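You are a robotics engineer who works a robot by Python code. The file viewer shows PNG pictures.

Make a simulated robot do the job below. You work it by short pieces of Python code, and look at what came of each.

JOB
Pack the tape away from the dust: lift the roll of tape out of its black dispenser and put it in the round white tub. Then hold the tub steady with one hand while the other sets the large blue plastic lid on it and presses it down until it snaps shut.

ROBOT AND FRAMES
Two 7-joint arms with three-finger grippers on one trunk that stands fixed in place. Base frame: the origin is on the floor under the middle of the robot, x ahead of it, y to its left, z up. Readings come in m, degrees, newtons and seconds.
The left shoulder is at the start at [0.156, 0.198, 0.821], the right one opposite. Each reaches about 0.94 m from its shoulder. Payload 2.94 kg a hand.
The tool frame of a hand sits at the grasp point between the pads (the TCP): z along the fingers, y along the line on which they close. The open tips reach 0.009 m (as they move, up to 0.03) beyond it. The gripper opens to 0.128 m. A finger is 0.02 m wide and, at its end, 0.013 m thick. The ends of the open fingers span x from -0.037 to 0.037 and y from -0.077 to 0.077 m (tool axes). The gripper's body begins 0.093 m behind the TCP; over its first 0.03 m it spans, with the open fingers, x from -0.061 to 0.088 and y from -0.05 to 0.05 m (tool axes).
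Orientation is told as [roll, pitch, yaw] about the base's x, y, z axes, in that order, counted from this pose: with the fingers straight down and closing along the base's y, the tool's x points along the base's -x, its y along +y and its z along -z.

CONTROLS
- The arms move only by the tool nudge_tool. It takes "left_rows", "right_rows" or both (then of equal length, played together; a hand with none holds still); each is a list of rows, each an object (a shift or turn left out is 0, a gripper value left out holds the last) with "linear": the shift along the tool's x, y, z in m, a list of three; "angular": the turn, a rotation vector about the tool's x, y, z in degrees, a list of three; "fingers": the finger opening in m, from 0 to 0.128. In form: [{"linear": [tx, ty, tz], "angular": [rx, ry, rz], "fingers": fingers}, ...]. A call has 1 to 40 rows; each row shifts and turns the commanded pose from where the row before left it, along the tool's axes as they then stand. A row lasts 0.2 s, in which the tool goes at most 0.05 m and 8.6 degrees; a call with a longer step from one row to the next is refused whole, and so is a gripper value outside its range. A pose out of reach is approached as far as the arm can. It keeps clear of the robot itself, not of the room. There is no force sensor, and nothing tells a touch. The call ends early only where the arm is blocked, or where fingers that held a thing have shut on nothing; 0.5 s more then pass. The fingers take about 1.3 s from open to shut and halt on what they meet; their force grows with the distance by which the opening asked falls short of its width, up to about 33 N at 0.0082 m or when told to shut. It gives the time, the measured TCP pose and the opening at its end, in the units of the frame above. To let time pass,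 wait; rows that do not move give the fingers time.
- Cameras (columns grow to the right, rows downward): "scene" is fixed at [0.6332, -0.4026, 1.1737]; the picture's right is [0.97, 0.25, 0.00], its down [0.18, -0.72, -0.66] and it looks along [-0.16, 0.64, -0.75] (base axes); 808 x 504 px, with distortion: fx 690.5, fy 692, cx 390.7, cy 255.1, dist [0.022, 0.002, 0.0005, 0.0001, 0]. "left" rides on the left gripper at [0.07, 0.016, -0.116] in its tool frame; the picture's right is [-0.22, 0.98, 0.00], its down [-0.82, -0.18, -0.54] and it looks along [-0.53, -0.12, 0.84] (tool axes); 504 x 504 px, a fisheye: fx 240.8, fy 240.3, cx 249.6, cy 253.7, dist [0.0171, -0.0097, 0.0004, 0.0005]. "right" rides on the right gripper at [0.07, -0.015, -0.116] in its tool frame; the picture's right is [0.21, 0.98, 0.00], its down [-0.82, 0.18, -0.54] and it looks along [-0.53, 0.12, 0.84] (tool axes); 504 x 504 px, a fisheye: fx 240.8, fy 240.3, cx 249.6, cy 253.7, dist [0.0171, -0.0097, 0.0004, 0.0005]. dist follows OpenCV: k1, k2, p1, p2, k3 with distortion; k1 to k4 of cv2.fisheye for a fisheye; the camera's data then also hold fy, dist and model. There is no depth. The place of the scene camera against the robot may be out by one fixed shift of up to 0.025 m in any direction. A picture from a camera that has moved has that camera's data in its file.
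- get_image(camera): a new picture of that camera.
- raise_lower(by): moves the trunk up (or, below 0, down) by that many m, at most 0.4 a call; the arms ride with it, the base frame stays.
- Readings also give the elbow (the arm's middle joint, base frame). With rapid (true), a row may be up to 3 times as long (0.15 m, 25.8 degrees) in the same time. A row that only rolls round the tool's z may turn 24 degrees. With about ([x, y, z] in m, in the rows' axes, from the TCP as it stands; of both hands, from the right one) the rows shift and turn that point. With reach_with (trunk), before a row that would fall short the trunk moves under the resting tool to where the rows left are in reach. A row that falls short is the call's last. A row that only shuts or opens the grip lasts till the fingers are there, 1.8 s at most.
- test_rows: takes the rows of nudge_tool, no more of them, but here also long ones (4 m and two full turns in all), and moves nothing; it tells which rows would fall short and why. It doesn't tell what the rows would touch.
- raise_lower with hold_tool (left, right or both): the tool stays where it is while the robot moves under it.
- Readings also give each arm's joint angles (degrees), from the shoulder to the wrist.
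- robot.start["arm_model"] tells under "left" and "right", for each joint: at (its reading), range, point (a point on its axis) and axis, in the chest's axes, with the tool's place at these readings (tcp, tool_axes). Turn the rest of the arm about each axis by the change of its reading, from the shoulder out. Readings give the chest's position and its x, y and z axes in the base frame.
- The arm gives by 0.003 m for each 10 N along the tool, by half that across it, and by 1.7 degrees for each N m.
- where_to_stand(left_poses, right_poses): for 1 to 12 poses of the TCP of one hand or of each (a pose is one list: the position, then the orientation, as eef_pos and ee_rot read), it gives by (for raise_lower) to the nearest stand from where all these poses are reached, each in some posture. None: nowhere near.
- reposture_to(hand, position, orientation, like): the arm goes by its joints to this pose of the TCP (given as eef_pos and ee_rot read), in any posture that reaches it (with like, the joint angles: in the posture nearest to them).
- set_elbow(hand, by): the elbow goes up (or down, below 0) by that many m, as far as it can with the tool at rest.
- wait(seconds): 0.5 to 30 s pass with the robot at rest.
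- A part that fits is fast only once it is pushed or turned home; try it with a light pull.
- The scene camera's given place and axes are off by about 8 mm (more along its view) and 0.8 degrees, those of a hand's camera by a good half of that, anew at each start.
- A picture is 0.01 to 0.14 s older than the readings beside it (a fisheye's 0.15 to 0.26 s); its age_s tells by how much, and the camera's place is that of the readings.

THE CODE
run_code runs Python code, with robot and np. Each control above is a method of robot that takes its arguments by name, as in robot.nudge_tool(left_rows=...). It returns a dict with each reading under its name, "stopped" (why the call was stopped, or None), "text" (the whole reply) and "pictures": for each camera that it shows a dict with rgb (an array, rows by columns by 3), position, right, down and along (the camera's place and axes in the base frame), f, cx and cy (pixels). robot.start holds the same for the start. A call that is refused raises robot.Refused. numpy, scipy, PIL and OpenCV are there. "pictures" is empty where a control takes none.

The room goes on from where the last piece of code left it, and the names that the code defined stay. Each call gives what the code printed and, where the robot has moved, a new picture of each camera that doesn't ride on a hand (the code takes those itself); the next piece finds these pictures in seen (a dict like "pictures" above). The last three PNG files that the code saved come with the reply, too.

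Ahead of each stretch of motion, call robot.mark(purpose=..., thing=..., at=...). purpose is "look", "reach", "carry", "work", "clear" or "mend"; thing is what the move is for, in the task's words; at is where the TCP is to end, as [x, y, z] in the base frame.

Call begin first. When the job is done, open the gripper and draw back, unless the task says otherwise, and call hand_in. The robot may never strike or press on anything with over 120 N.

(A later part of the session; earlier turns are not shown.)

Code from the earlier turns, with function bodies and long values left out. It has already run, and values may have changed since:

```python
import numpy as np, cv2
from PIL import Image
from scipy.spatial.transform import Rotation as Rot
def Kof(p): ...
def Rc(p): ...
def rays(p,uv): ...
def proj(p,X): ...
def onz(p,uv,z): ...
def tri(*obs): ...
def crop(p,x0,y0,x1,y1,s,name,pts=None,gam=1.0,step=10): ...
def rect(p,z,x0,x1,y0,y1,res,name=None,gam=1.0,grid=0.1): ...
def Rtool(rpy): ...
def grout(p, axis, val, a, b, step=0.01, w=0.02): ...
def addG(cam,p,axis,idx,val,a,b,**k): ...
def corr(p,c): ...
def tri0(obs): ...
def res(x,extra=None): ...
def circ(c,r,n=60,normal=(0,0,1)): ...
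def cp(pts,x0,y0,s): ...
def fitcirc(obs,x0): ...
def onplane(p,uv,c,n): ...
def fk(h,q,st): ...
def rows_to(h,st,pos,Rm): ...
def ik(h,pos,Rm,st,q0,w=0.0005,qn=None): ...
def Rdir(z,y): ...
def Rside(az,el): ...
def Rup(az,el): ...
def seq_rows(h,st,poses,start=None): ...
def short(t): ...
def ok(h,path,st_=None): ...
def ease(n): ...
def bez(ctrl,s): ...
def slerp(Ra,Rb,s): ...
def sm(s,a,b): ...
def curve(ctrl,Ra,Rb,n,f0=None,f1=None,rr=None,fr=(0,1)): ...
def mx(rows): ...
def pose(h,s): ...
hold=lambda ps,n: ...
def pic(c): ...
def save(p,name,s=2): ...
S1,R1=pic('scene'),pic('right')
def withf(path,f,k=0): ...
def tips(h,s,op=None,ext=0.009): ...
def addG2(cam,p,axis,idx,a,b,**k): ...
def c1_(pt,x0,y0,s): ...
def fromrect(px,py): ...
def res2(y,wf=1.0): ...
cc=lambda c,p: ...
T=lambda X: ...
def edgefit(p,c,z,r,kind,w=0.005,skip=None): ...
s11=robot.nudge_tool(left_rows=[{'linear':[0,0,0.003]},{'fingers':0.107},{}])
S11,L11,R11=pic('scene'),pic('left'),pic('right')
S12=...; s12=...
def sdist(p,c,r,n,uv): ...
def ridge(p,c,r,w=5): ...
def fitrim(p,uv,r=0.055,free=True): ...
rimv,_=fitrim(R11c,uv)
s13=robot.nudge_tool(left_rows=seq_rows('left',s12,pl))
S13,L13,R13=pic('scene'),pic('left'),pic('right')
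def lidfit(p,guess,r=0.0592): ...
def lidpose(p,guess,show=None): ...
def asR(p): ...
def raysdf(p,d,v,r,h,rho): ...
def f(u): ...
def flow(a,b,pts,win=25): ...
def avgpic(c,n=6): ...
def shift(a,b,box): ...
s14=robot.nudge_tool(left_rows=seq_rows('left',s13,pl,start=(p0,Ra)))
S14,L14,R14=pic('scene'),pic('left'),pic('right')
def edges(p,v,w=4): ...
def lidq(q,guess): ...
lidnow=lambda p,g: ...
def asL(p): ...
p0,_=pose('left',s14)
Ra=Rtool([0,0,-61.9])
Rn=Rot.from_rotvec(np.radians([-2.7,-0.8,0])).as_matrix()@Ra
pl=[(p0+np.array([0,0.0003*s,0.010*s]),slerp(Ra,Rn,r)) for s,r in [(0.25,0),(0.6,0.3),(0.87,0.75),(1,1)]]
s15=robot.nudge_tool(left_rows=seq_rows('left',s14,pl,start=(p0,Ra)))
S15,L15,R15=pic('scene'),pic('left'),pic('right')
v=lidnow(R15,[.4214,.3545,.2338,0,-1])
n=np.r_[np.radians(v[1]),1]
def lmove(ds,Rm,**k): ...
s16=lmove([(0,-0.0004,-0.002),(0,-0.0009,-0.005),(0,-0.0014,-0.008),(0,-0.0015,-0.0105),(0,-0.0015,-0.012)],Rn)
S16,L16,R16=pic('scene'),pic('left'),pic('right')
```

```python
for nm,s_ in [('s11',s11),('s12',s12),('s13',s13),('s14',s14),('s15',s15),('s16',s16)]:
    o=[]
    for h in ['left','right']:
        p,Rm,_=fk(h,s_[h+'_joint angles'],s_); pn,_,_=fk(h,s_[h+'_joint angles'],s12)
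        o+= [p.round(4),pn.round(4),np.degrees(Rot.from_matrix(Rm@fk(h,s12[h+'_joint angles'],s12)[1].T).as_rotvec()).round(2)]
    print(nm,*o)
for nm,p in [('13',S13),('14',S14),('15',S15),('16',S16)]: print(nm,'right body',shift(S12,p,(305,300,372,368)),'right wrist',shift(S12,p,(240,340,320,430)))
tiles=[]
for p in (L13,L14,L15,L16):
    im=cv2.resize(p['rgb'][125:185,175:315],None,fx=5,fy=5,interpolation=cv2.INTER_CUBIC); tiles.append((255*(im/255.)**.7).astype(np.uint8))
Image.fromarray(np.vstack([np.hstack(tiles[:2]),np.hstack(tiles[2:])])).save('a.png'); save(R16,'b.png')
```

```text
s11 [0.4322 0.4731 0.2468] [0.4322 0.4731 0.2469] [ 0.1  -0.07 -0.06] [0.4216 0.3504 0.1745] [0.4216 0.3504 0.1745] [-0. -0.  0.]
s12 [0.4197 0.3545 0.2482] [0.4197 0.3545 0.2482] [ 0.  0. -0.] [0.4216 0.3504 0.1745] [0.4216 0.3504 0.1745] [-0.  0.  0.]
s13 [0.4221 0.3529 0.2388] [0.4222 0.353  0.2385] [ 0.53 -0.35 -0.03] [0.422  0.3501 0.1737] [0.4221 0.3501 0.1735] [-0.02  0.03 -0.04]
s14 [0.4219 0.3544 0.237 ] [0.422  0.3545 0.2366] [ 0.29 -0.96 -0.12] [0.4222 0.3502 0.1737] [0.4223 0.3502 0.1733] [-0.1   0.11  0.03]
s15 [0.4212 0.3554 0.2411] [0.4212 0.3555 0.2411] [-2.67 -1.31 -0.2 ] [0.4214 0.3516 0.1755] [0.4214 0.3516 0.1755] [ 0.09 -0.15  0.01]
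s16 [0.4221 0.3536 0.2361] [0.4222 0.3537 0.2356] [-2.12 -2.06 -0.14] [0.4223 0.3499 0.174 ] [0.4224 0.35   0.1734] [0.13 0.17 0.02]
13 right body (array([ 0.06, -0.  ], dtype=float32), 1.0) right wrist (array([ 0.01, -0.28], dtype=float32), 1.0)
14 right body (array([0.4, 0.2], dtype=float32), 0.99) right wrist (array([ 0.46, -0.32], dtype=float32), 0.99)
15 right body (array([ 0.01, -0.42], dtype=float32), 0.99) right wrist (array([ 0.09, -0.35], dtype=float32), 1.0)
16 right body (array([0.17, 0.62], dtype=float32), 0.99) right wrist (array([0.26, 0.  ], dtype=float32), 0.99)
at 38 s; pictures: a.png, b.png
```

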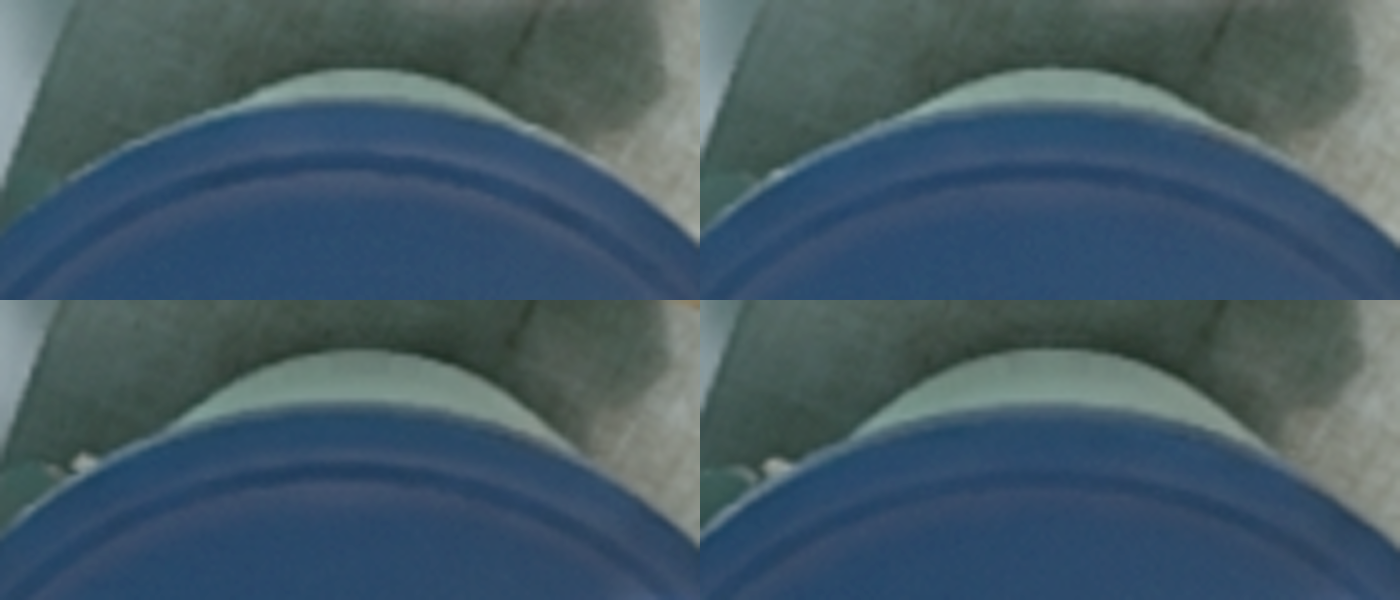

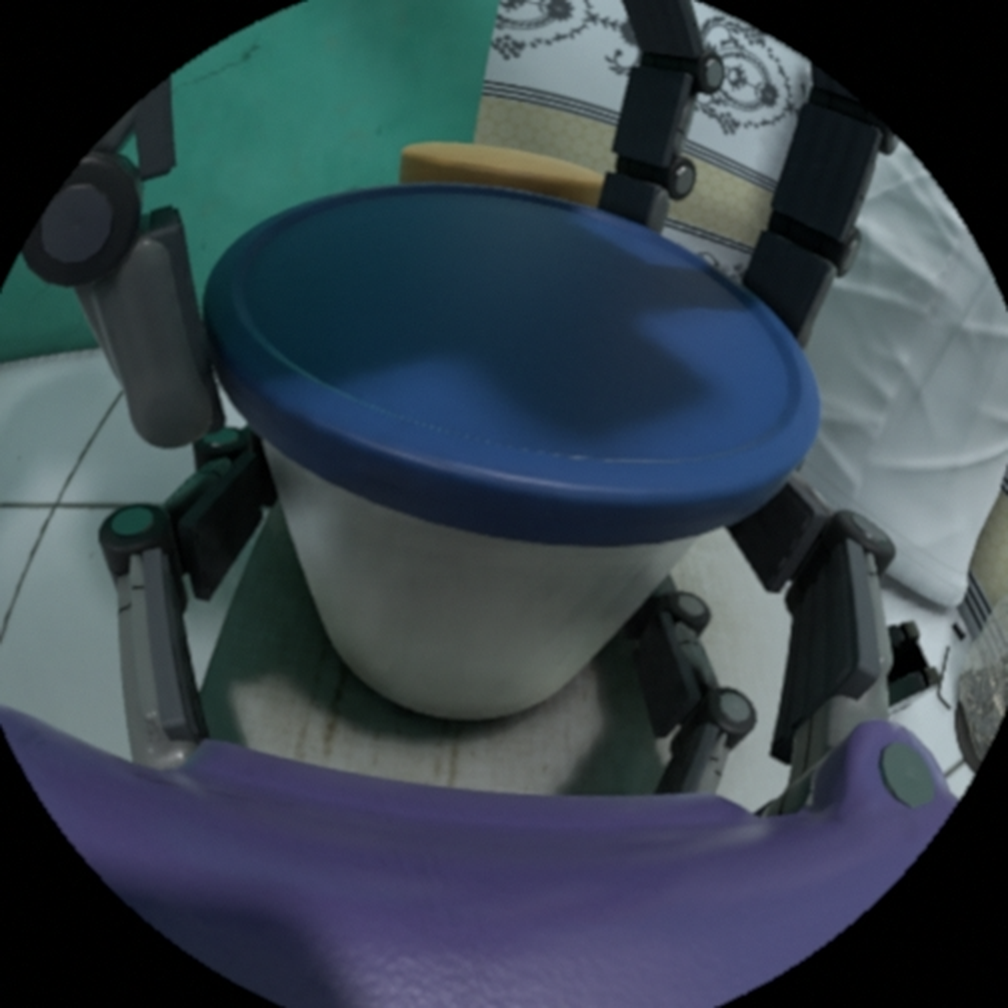

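```python
Rn2=Rot.from_rotvec(np.radians([-1.0,0.4,0])).as_matrix()@Rn
pl=[(np.array([-0.0005,0.001,-0.005])*s,slerp(Rn,Rn2,s)) for s in (0.25,0.55,0.85,1,1,1)]
s17=robot.nudge_tool(left_rows=seq_rows('left',None,pl,start=(np.zeros(3),Rn))); print(s17['text'])
S17,L17,R17=pic('scene'),pic('left'),pic('right')
for g in [[.4217,.354,.2285,0,0],[.4217,.354,.2315,0,-3]]: print(lidnow(R17,g))
print(lidq(asL(L17),[.42,.3565,.2435,1,-4]))
print([fk(h,s17[h+'_joint angles'],s17)[0].round(4) for h in('left','right')])
crop(asR(R17),90,70,430,310,4,'b.png',[circ(rimv[:3],.055,60)],gam=.7,step=20)
```

```text
clock: 39.4
left_eef_pos: [0.4206, 0.3559, 0.2336]
left_ee_rot: [-1.1, -3.0, -62.2]
left_opening: 0.1165
left_joint angles: [28.1, 74.3, -25.0, 110.0, 52.5, -55.6, -22.1]
left_elbow: [0.1983, 0.5337, 0.6664]
right_eef_pos: [0.4204, 0.35, 0.175]
right_ee_rot: [-9.0, 74.8, -109.6]
right_opening: 0.1057
right_joint angles: [80.1, 1.5, -101.8, 37.7, -122.0, -31.8, -5.4]
right_elbow: [0.338, -0.0909, 0.4947]
left joints allow a turn about the tool's z of: [170.0, -260.0]
trunk travel left (down, up): [-0.036, 0.511]
chest position: [0.1481, -0.0012, 0.8267]
chest axes: [[0.6759, 0.0004, -0.737], [0.0, 1.0, 0.0005], [0.737, -0.0003, 0.6759]]
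(array([0.4215, 0.3566, 0.2279]), array([-0.25, -0.39]), np.float64(0.33), 120)
(array([0.4215, 0.3566, 0.2279]), array([-0.25, -0.41]), np.float64(0.27), 120)
(array([0.4199, 0.3572, 0.2433]), array([ 0.25, -4.37]), np.float64(0.27), 84)
[array([0.4218, 0.3565, 0.2318]), array([0.4229, 0.3491, 0.1736])]
at 39 s; pictures: scene, b.png
```

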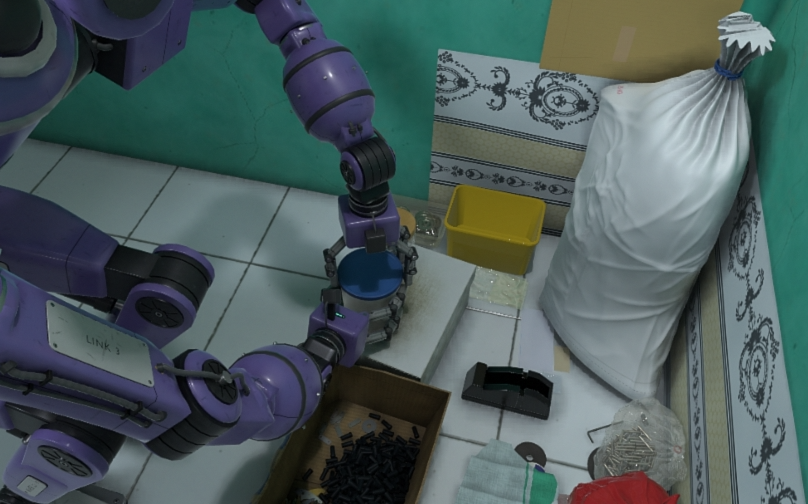

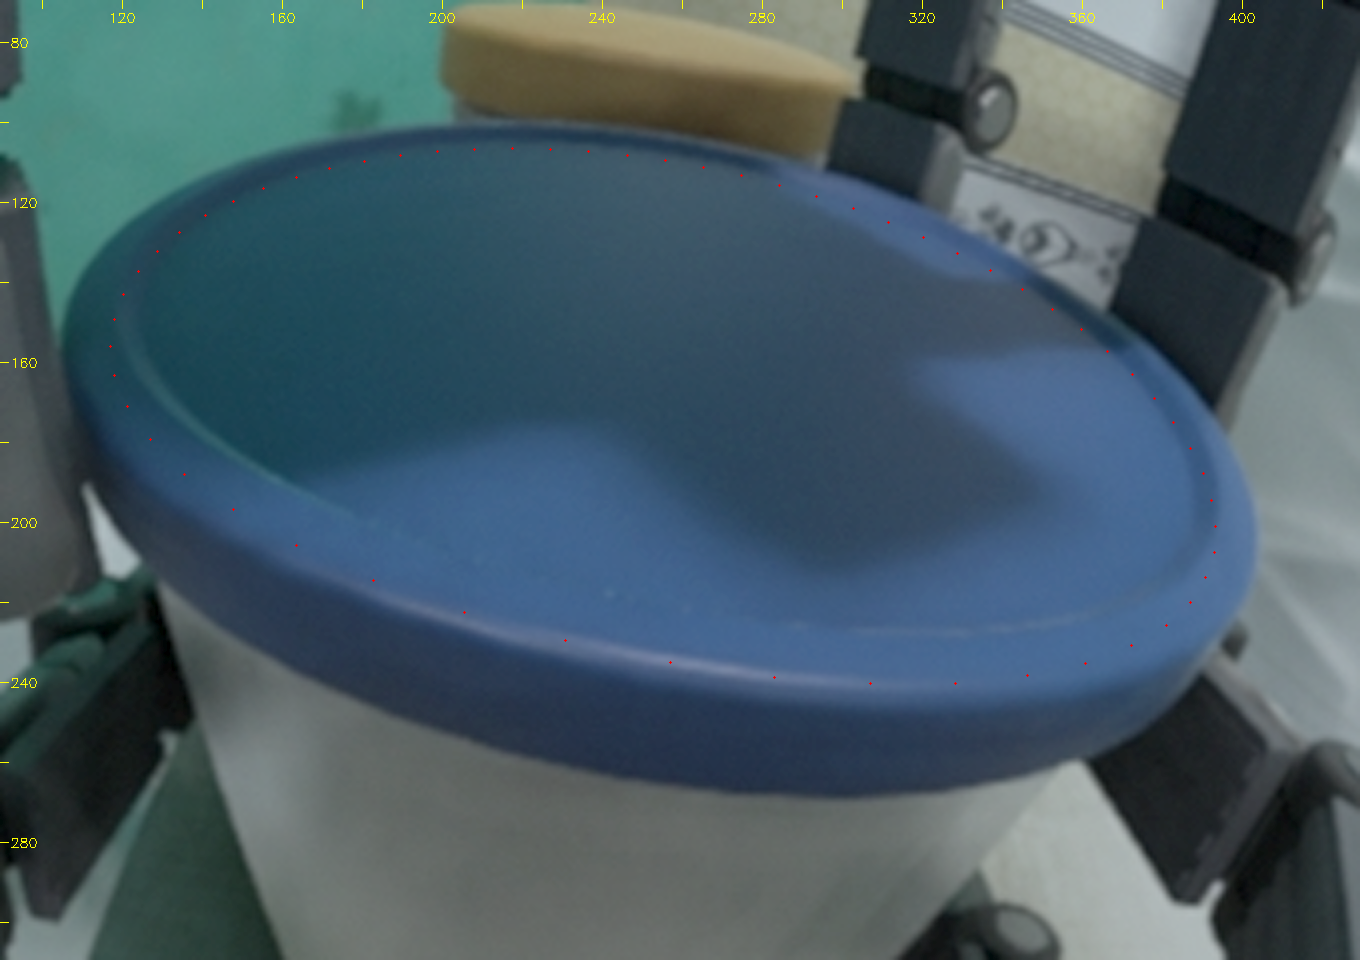

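```python
s18=lmove([(0,0,-0.0015),(0,0,-0.003),(0,0,-0.004),(0,0,-0.004),(0,0,-0.004)],Rn2); print(s18['text'])
S18,L18,R18=pic('scene'),pic('left'),pic('right')
for g in [[.4215,.3565,.228,0,0],[.4215,.356,.226,0,0]]: print(lidnow(R18,g))
print(lidq(asL(L18),[.42,.3565,.2435,1,-4]))
print([fk(h,s18[h+'_joint angles'],s18)[0].round(4) for h in('left','right')])
crop(asR(R18),90,70,430,310,4,'b.png',[circ(rimv[:3],.055,60)],gam=.7,step=20)
```

```text
clock: 40.5
left_eef_pos: [0.4209, 0.3562, 0.2299]
left_ee_rot: [-1.1, -3.0, -61.9]
left_opening: 0.1165
left_joint angles: [28.4, 73.7, -25.3, 109.4, 52.4, -55.5, -22.2]
left_elbow: [0.1986, 0.5323, 0.6617]
right_eef_pos: [0.4204, 0.3501, 0.175]
right_ee_rot: [-8.9, 74.8, -109.6]
right_opening: 0.1057
right_joint angles: [80.0, 1.5, -101.7, 37.7, -122.0, -31.7, -5.6]
right_elbow: [0.338, -0.0909, 0.4947]
left joints allow a turn about the tool's z of: [170.0, -260.0]
trunk travel left (down, up): [-0.036, 0.511]
chest position: [0.148, -0.0013, 0.8267]
chest axes: [[0.676, 0.0005, -0.7369], [0.0, 1.0, 0.0006], [0.7369, -0.0004, 0.676]]
(array([0.4216, 0.3567, 0.2279]), array([-0.26, -0.08]), np.float64(0.22), 123)
(array([0.4216, 0.3566, 0.2279]), array([-0.22, -0.06]), np.float64(0.25), 123)
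(array([0.4202, 0.3571, 0.2459]), array([ 0.27, -3.33]), np.float64(0.19), 87)
[array([0.4217, 0.3553, 0.2279]), array([0.4225, 0.3488, 0.1731])]
at 41 s; pictures: scene, b.png
```

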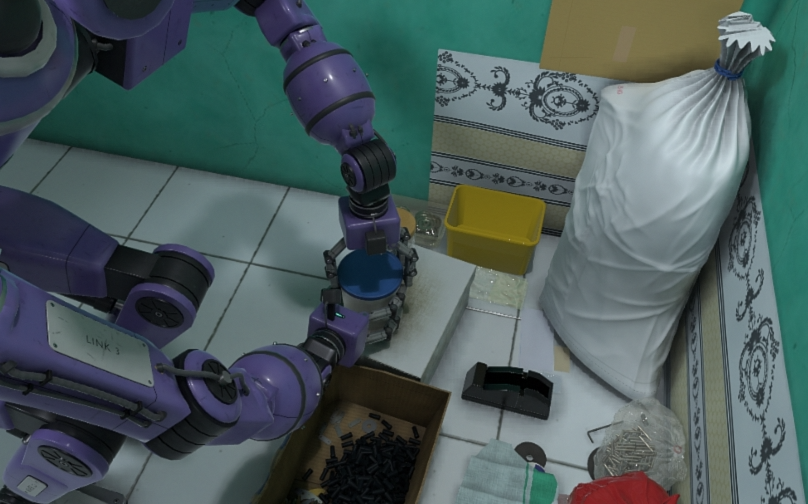

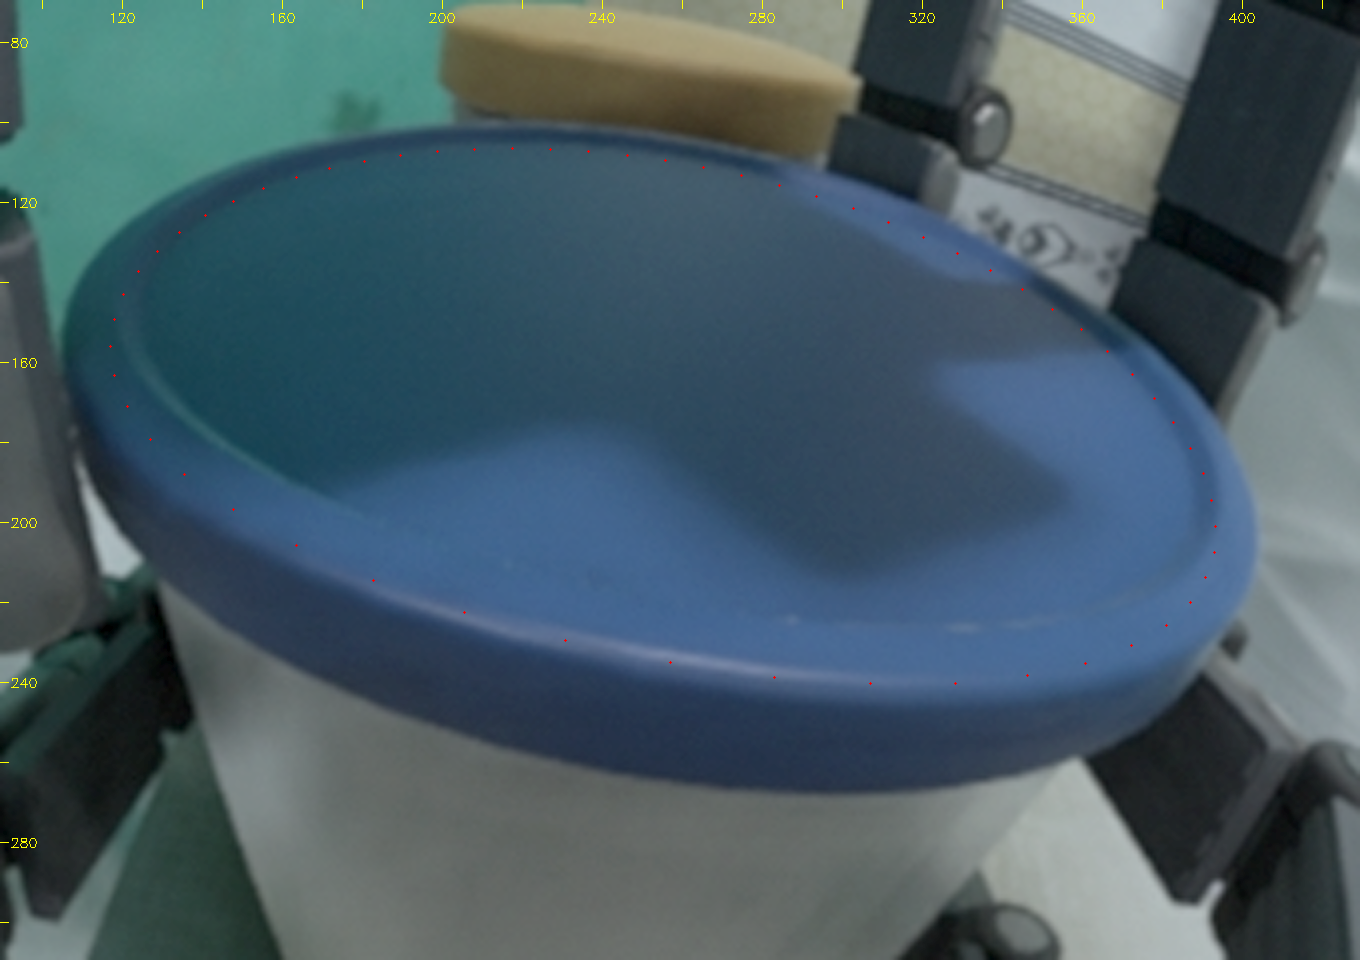

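```python
robot.mark(purpose='work',thing='large blue plastic lid',at=[0.4205,0.356,0.232])
s19=lmove([(0,0,0.002),(0,0,0.0055),(0,0,0.0085),(0,0,0.0105),(0,0,0.0118),(0,0,0.0118),(0,0,0.0118)],Rn2); print(s19['text'])
S19,L19,R19=pic('scene'),pic('left'),pic('right')
for g in [[.4215,.3565,.228,0,0],[.4215,.356,.231,0,0]]: print(lidnow(R19,g))
print(lidq(asL(L19),[.42,.357,.2455,0.3,-3.3]))
print([fk(h,s19[h+'_joint angles'],s19)[0].round(4) for h in('left','right')])
crop(asR(R19),90,70,430,310,4,'b.png',[circ(rimv[:3],.055,60)],gam=.7,step=20)
```

```text
clock: 42.0
left_eef_pos: [0.419, 0.357, 0.233]
left_ee_rot: [-1.0, -3.0, -61.8]
left_opening: 0.1163
left_joint angles: [27.8, 74.3, -24.9, 110.1, 52.2, -55.3, -21.6]
left_elbow: [0.1955, 0.5312, 0.6675]
right_eef_pos: [0.4198, 0.3521, 0.1779]
right_ee_rot: [-9.3, 75.3, -109.9]
right_opening: 0.1057
right_joint angles: [80.0, 1.6, -101.4, 38.4, -121.9, -31.8, -6.0]
right_elbow: [0.3412, -0.089, 0.4914]
left joints allow a turn about the tool's z of: [170.0, -260.0]
trunk travel left (down, up): [-0.036, 0.511]
chest position: [0.1486, -0.0008, 0.8266]
chest axes: [[0.6754, 0.0, -0.7374], [0.0, 1.0, 0.0], [0.7374, 0.0, 0.6754]]
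(array([0.4216, 0.357 , 0.2278]), array([-0.17, -0.23]), np.float64(0.3), 120)
(array([0.4215, 0.3571, 0.2278]), array([-0.16, -0.35]), np.float64(0.25), 119)
(array([0.4202, 0.3572, 0.2461]), array([ 0.44, -3.6 ]), np.float64(0.25), 85)
[array([0.4212, 0.3568, 0.2311]), array([0.4209, 0.3516, 0.1768])]
at 42 s; pictures: scene, b.png
```

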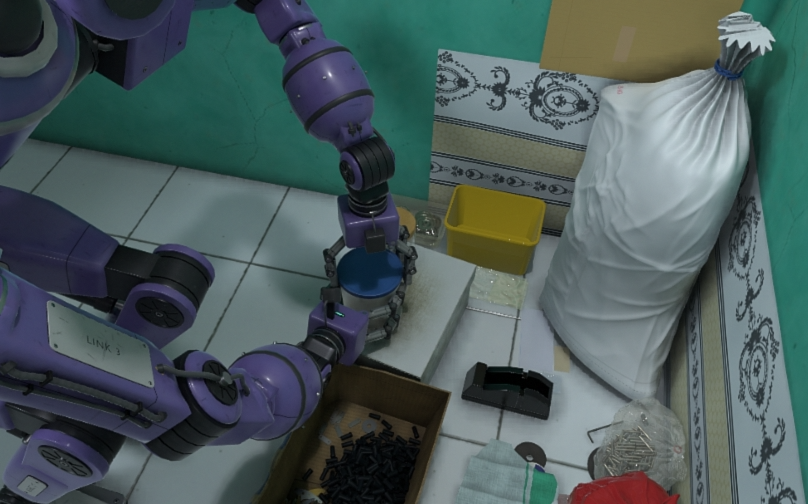

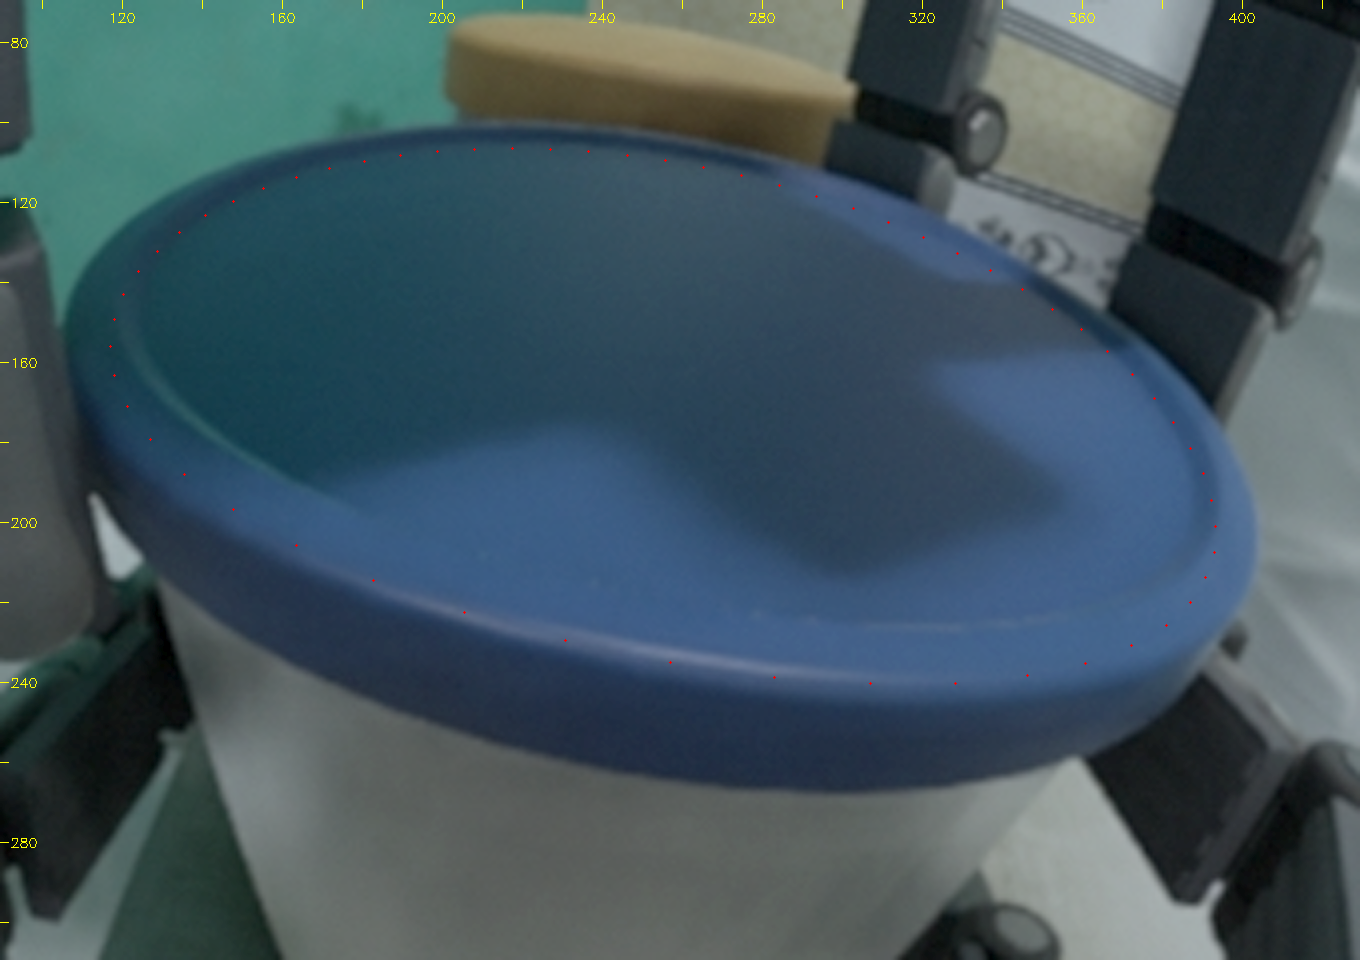

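```python
s20=lmove([(-0.0002,0.001,0.0015),(-0.0005,0.0022,0.0032),(-0.0005,0.0022,0.0032),(-0.0005,0.0022,0.0032)],Rn2); print(s20['text'])
S20,L20,R20=pic('scene'),pic('left'),pic('right')
for g in [[.4215,.3565,.228,0,0],[.4215,.356,.232,0,0]]: print(lidnow(R20,g))
print(lidq(asL(L20),[.42,.357,.2455,0.3,-3.3]))
print([fk(h,s20[h+'_joint angles'],s20)[0].round(4) for h in('left','right')])
crop(asR(R20),90,70,430,400,3,'b.png',[circ(rimv[:3],.055,60)],gam=.7,step=20)
```

```text
clock: 42.9
left_eef_pos: [0.4199, 0.3593, 0.2345]
left_ee_rot: [-1.0, -3.0, -61.8]
left_opening: 0.1163
left_joint angles: [27.5, 74.7, -24.7, 110.4, 52.5, -55.2, -21.6]
left_elbow: [0.1942, 0.533, 0.6673]
right_eef_pos: [0.4193, 0.3527, 0.1797]
right_ee_rot: [-9.2, 75.6, -109.8]
right_opening: 0.1057
right_joint angles: [80.0, 1.7, -101.3, 38.7, -121.9, -31.7, -6.3]
right_elbow: [0.3421, -0.0919, 0.492]
left joints allow a turn about the tool's z of: [170.0, -260.0]
trunk travel left (down, up): [-0.036, 0.511]
chest position: [0.1486, -0.0008, 0.8266]
chest axes: [[0.6754, 0.0, -0.7374], [0.0, 1.0, 0.0], [0.7374, 0.0, 0.6754]]
(array([0.4217, 0.3567, 0.2279]), array([-0.14,  0.17]), np.float64(0.32), 119)
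(array([0.4216, 0.3567, 0.2279]), array([-0.17,  0.23]), np.float64(0.32), 119)
(array([0.4201, 0.3573, 0.2462]), array([ 0.54, -3.79]), np.float64(0.17), 84)
[array([0.4202, 0.3576, 0.2331]), array([0.4202, 0.352 , 0.1776])]
at 43 s; pictures: scene, b.png
```

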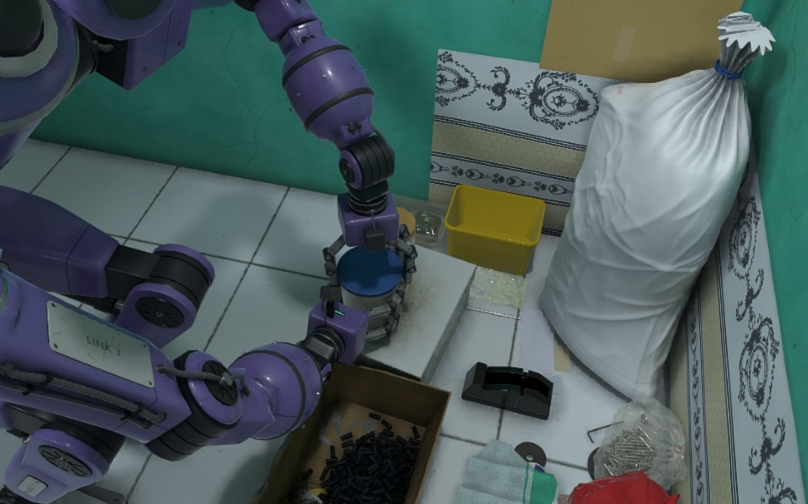

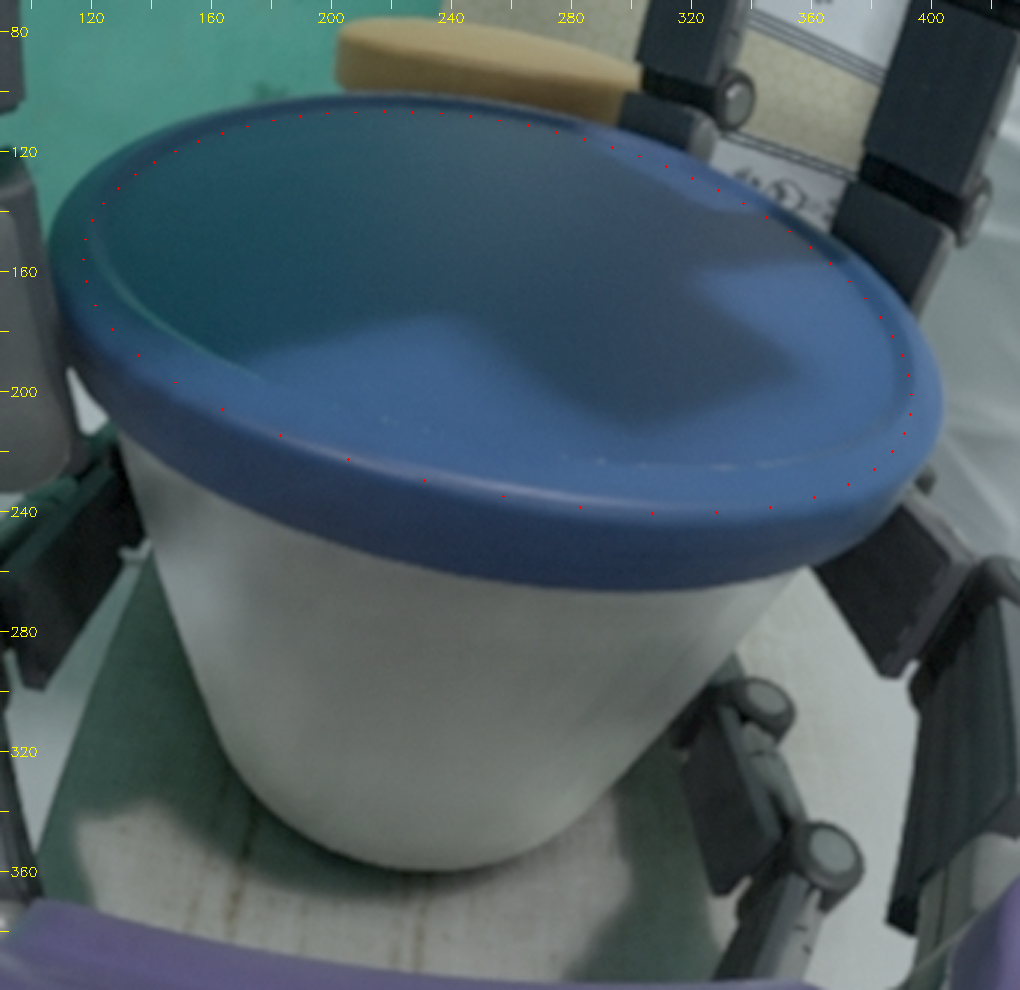

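```python
p0,_=pose('left',s20); pR,RaR=pose('right',s20)
d=np.array([0.0008,-0.0022,-0.0068]); pd=p0+d
endL=pd+[0,0.04,0.19]; endR=pR-0.13*RaR[:,2]+[0,0,0.035]
pl=[(p0+d*0.5,Rn2),(pd,Rn2),(pd,Rn2,0.128),(pd,Rn2)]
pr2=[(pR,RaR),(pR,RaR),(pR,RaR),(pR,RaR)]
up_=curve([pd,pd+[0,0,0.08],endL-[0,0.02,0.05],endL],Rn2,Rn2,10)
back=curve([pR,pR-0.1*RaR[:,2],endR],RaR,Rup(80,24),10,rr=(.4,1))
pl+=up_+hold(up_[-1],3); pr2+=[(pR,RaR,0.128),(pR,RaR),(pR,RaR)]+back
rl=seq_rows('left',None,pl,start=(p0,Rn2)); rr_=seq_rows('right',s20,pr2)
t=robot.test_rows(left_rows=rl,right_rows=rr_)['text']; print(t,mx(rl),mx(rr_),endL,endR)
if t.startswith('every'):
    robot.mark(purpose='clear',thing='large blue plastic lid and round white tub',at=endL.tolist())
    s21=robot.nudge_tool(left_rows=rl,right_rows=rr_); print(s21['text'],s21['stopped'])
    S21,L21,R21=pic('scene'),pic('left'),pic('right'); save(S21,'a.png'); save(L21,'b.png'); save(R21,'c.png')
```

```text
every row is in reach (np.float64(0.0289), np.float64(0.0)) (np.float64(0.0215), np.float64(3.36)) [0.4207 0.3971 0.4177] [0.396752   0.22871171 0.2466138 ]
clock: 47.2
left_eef_pos: [0.419, 0.3945, 0.4188]
left_ee_rot: [-1.4, -3.5, -61.9]
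left_opening: 0.1281
left_joint angles: [-15.8, 90.5, 29.4, 126.4, 75.5, -58.6, -25.9]
left_elbow: [0.1689, 0.5644, 0.8278]
right_eef_pos: [0.398, 0.229, 0.2447]
right_ee_rot: [0.0, 65.4, -99.7]
right_opening: 0.1275
right_joint angles: [53.4, 25.4, -58.6, 89.8, -122.4, 14.3, -46.7]
right_elbow: [0.2466, -0.2796, 0.4575]
left joints allow a turn about the tool's z of: [150.0, -220.0]
right joints allow a turn about the tool's z of: [0.0, -170.0]
trunk travel left (down, up): [-0.036, 0.511]
chest position: [0.1485, -0.0008, 0.8268]
chest axes: [[0.6755, 0.0, -0.7374], [0.0001, 1.0, 0.0], [0.7374, 0.0, 0.6755]] None
at 47 s; pictures: scene, a.png, b.png, c.png
```

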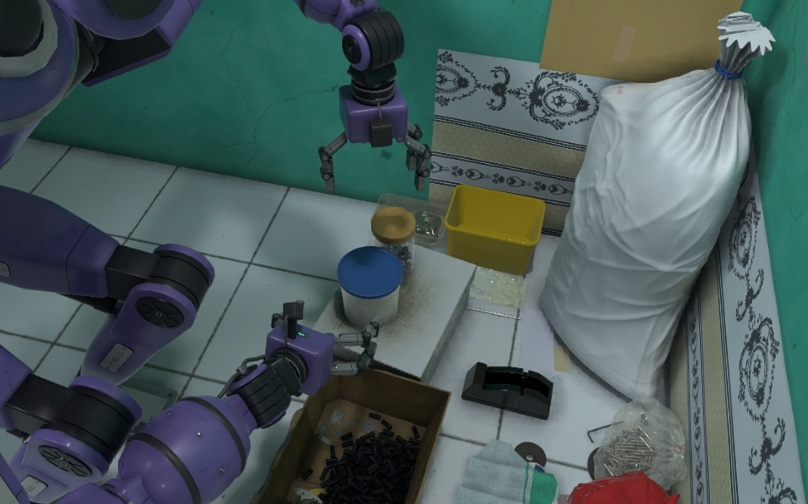

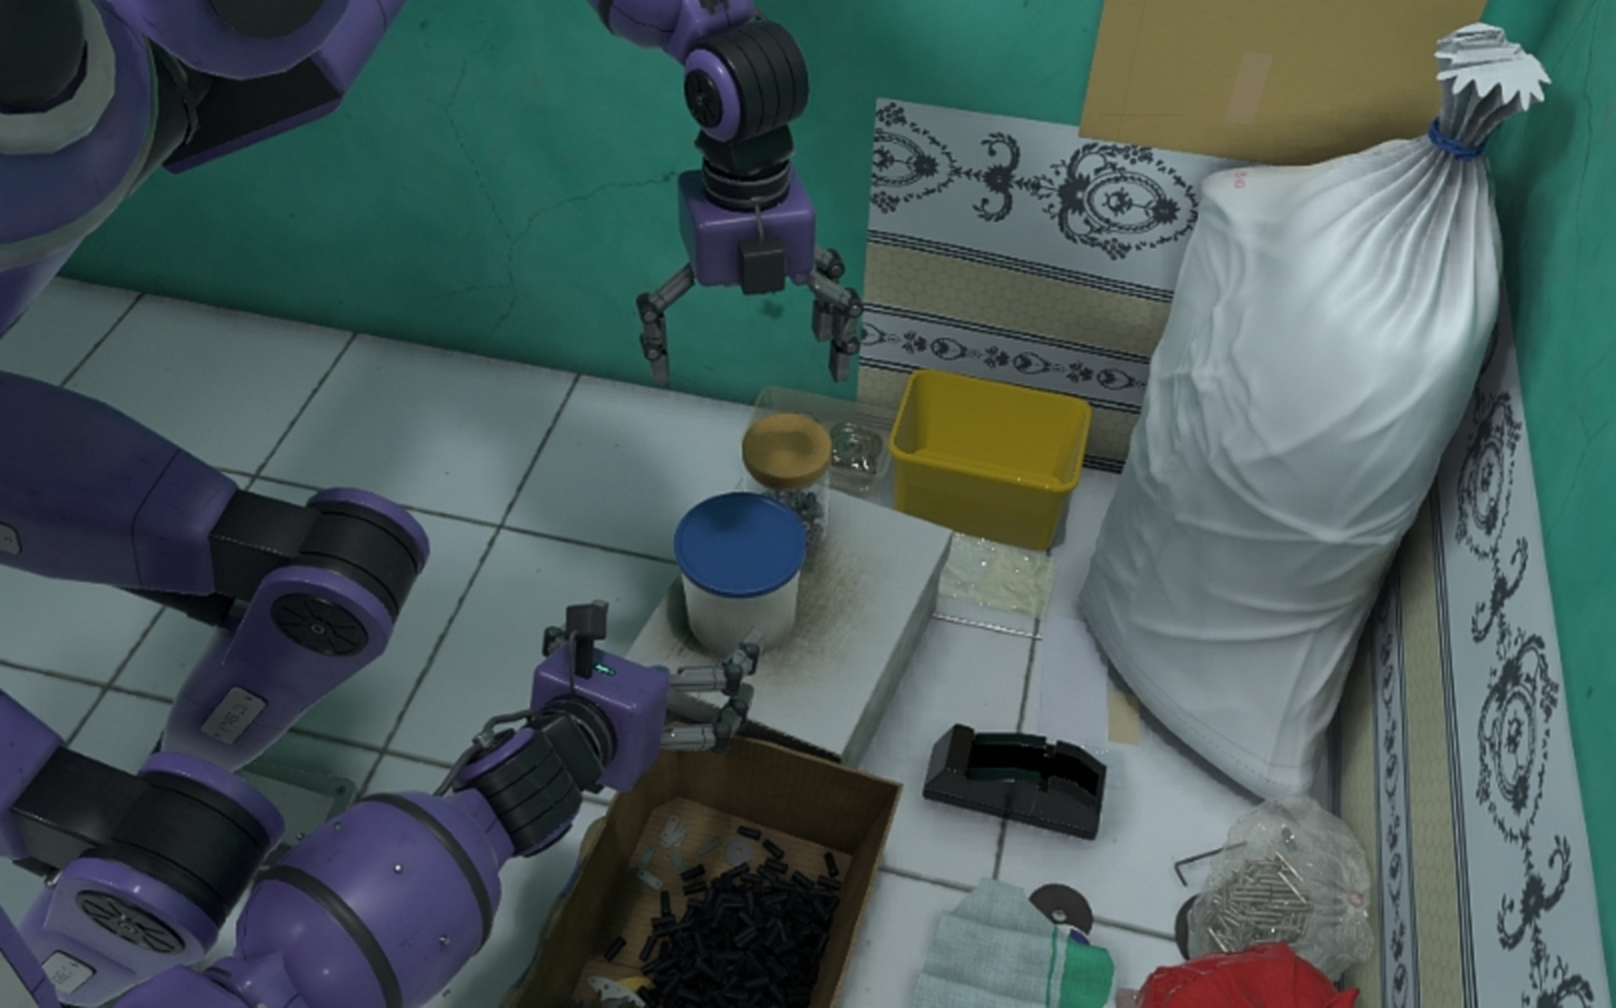

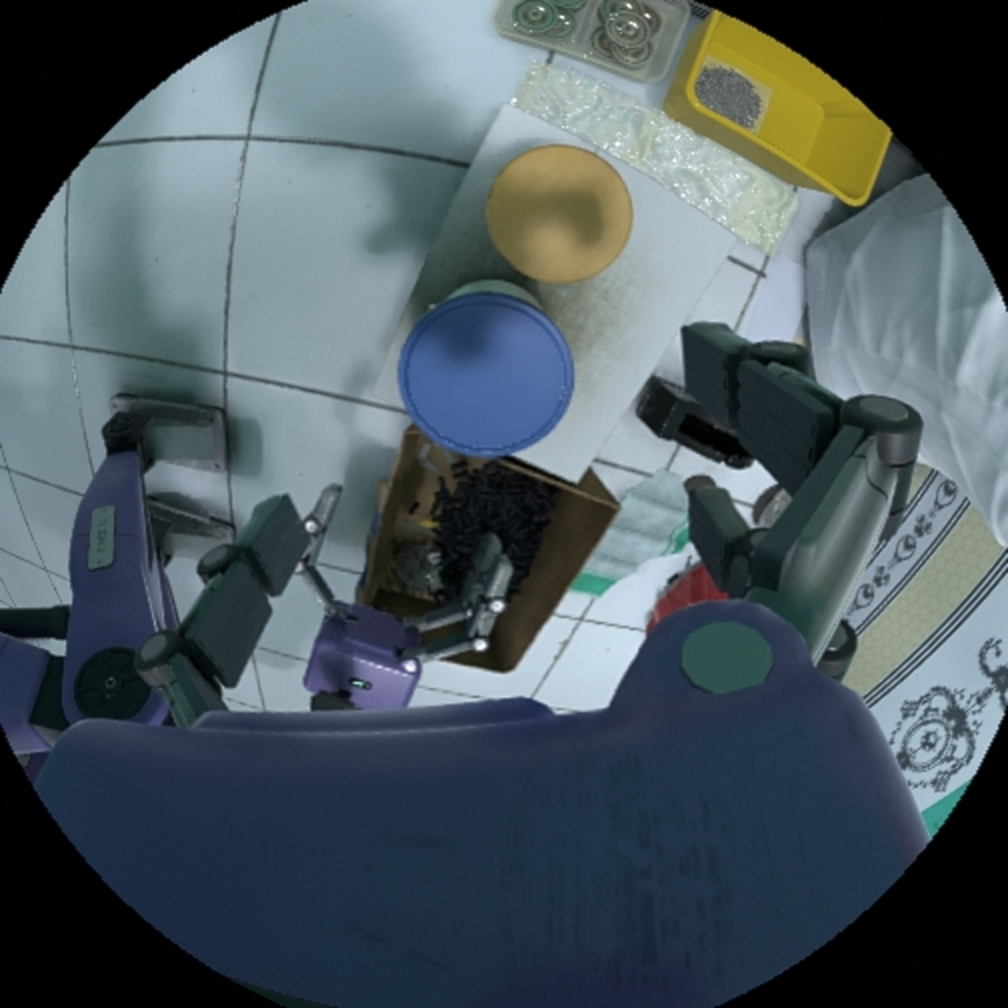

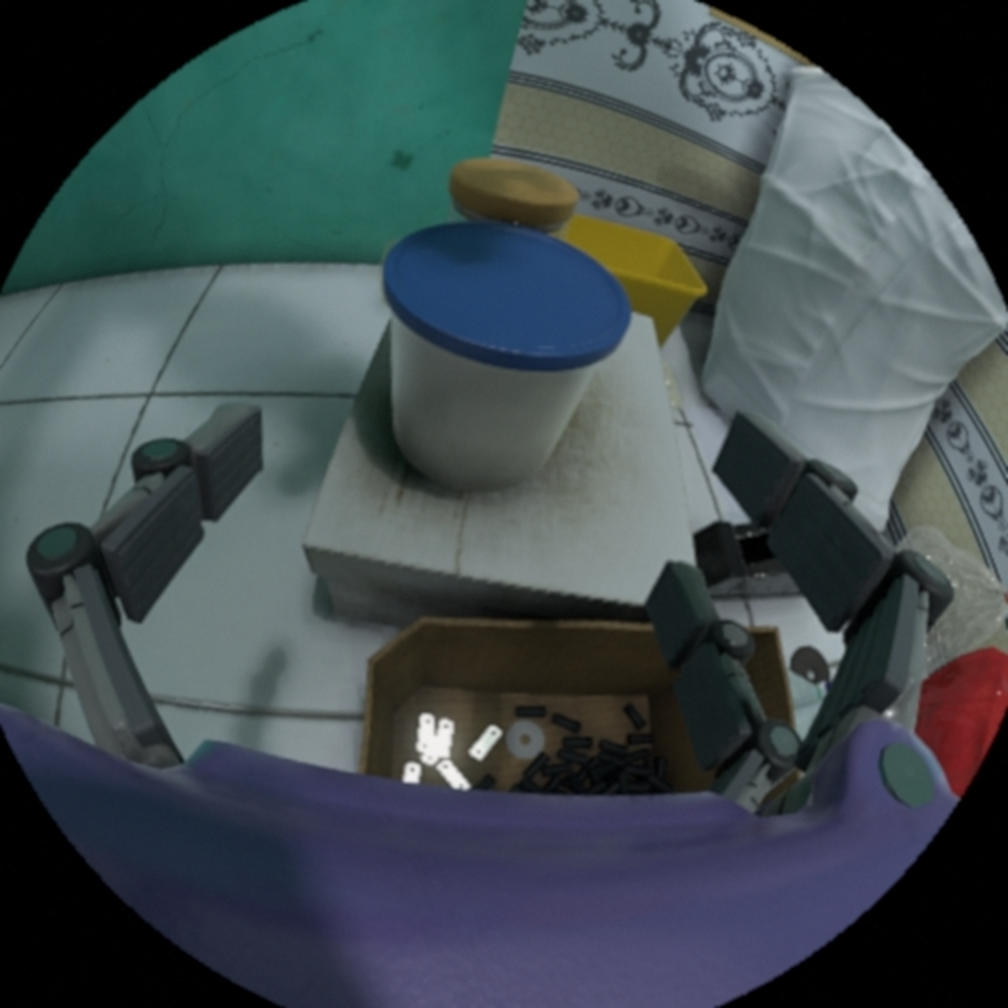

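```python
robot.wait(seconds=1.0)
S22,L22,R22=pic('scene'),pic('left'),pic('right')
print(lidq(cc('right',R22),[.4215,.3565,.228,0,0]))
print('dispenser',shift(S1,S22,(458,392,556,424)),'box',shift(S1,S22,(410,380,460,440)),'jar',shift(S1,S22,(405,250,420,272)))
crop(L22,180,120,310,240,7,'a.png',gam=.8); crop(R22,170,70,340,260,5,'b.png',gam=.8)
```

```text
(array([0.4213, 0.3597, 0.226 ]), array([-0.12,  0.13]), np.float64(0.1), 51)
dispenser (array([0.  , 0.02], dtype=float32), 1.0) box (array([-0.03, -0.  ], dtype=float32), 1.0) jar (array([0.7 , 0.26], dtype=float32), 0.86)
at 48 s; pictures: scene, a.png, b.png
```

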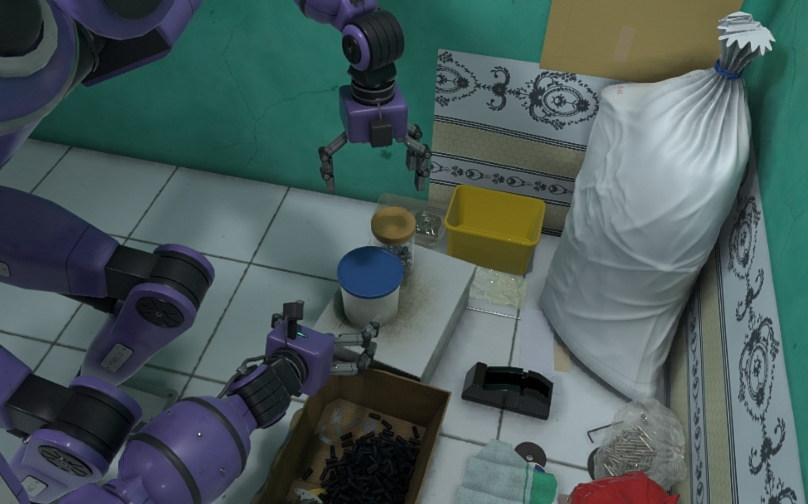

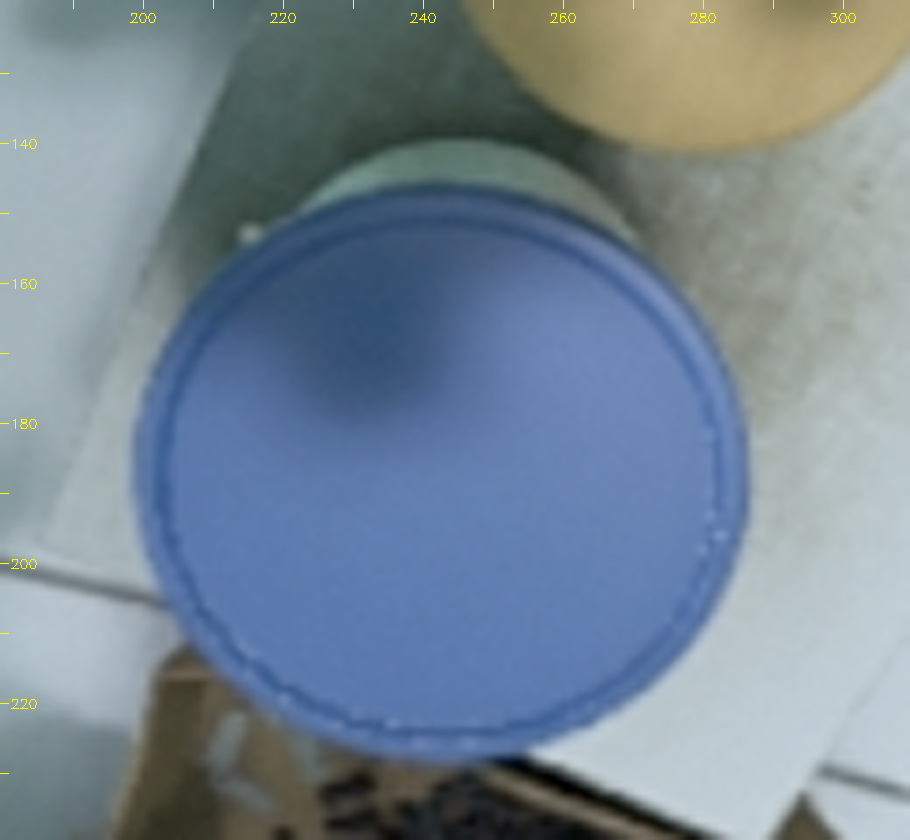

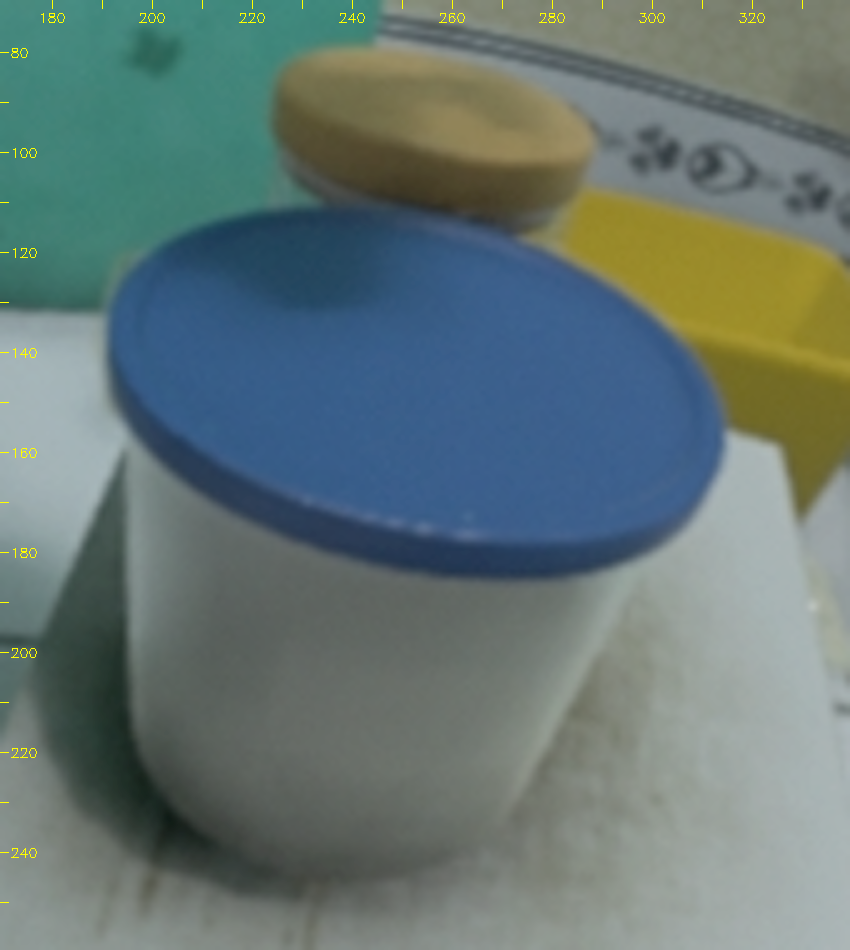

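Request:
hand_in()

```text
Handed in.
```

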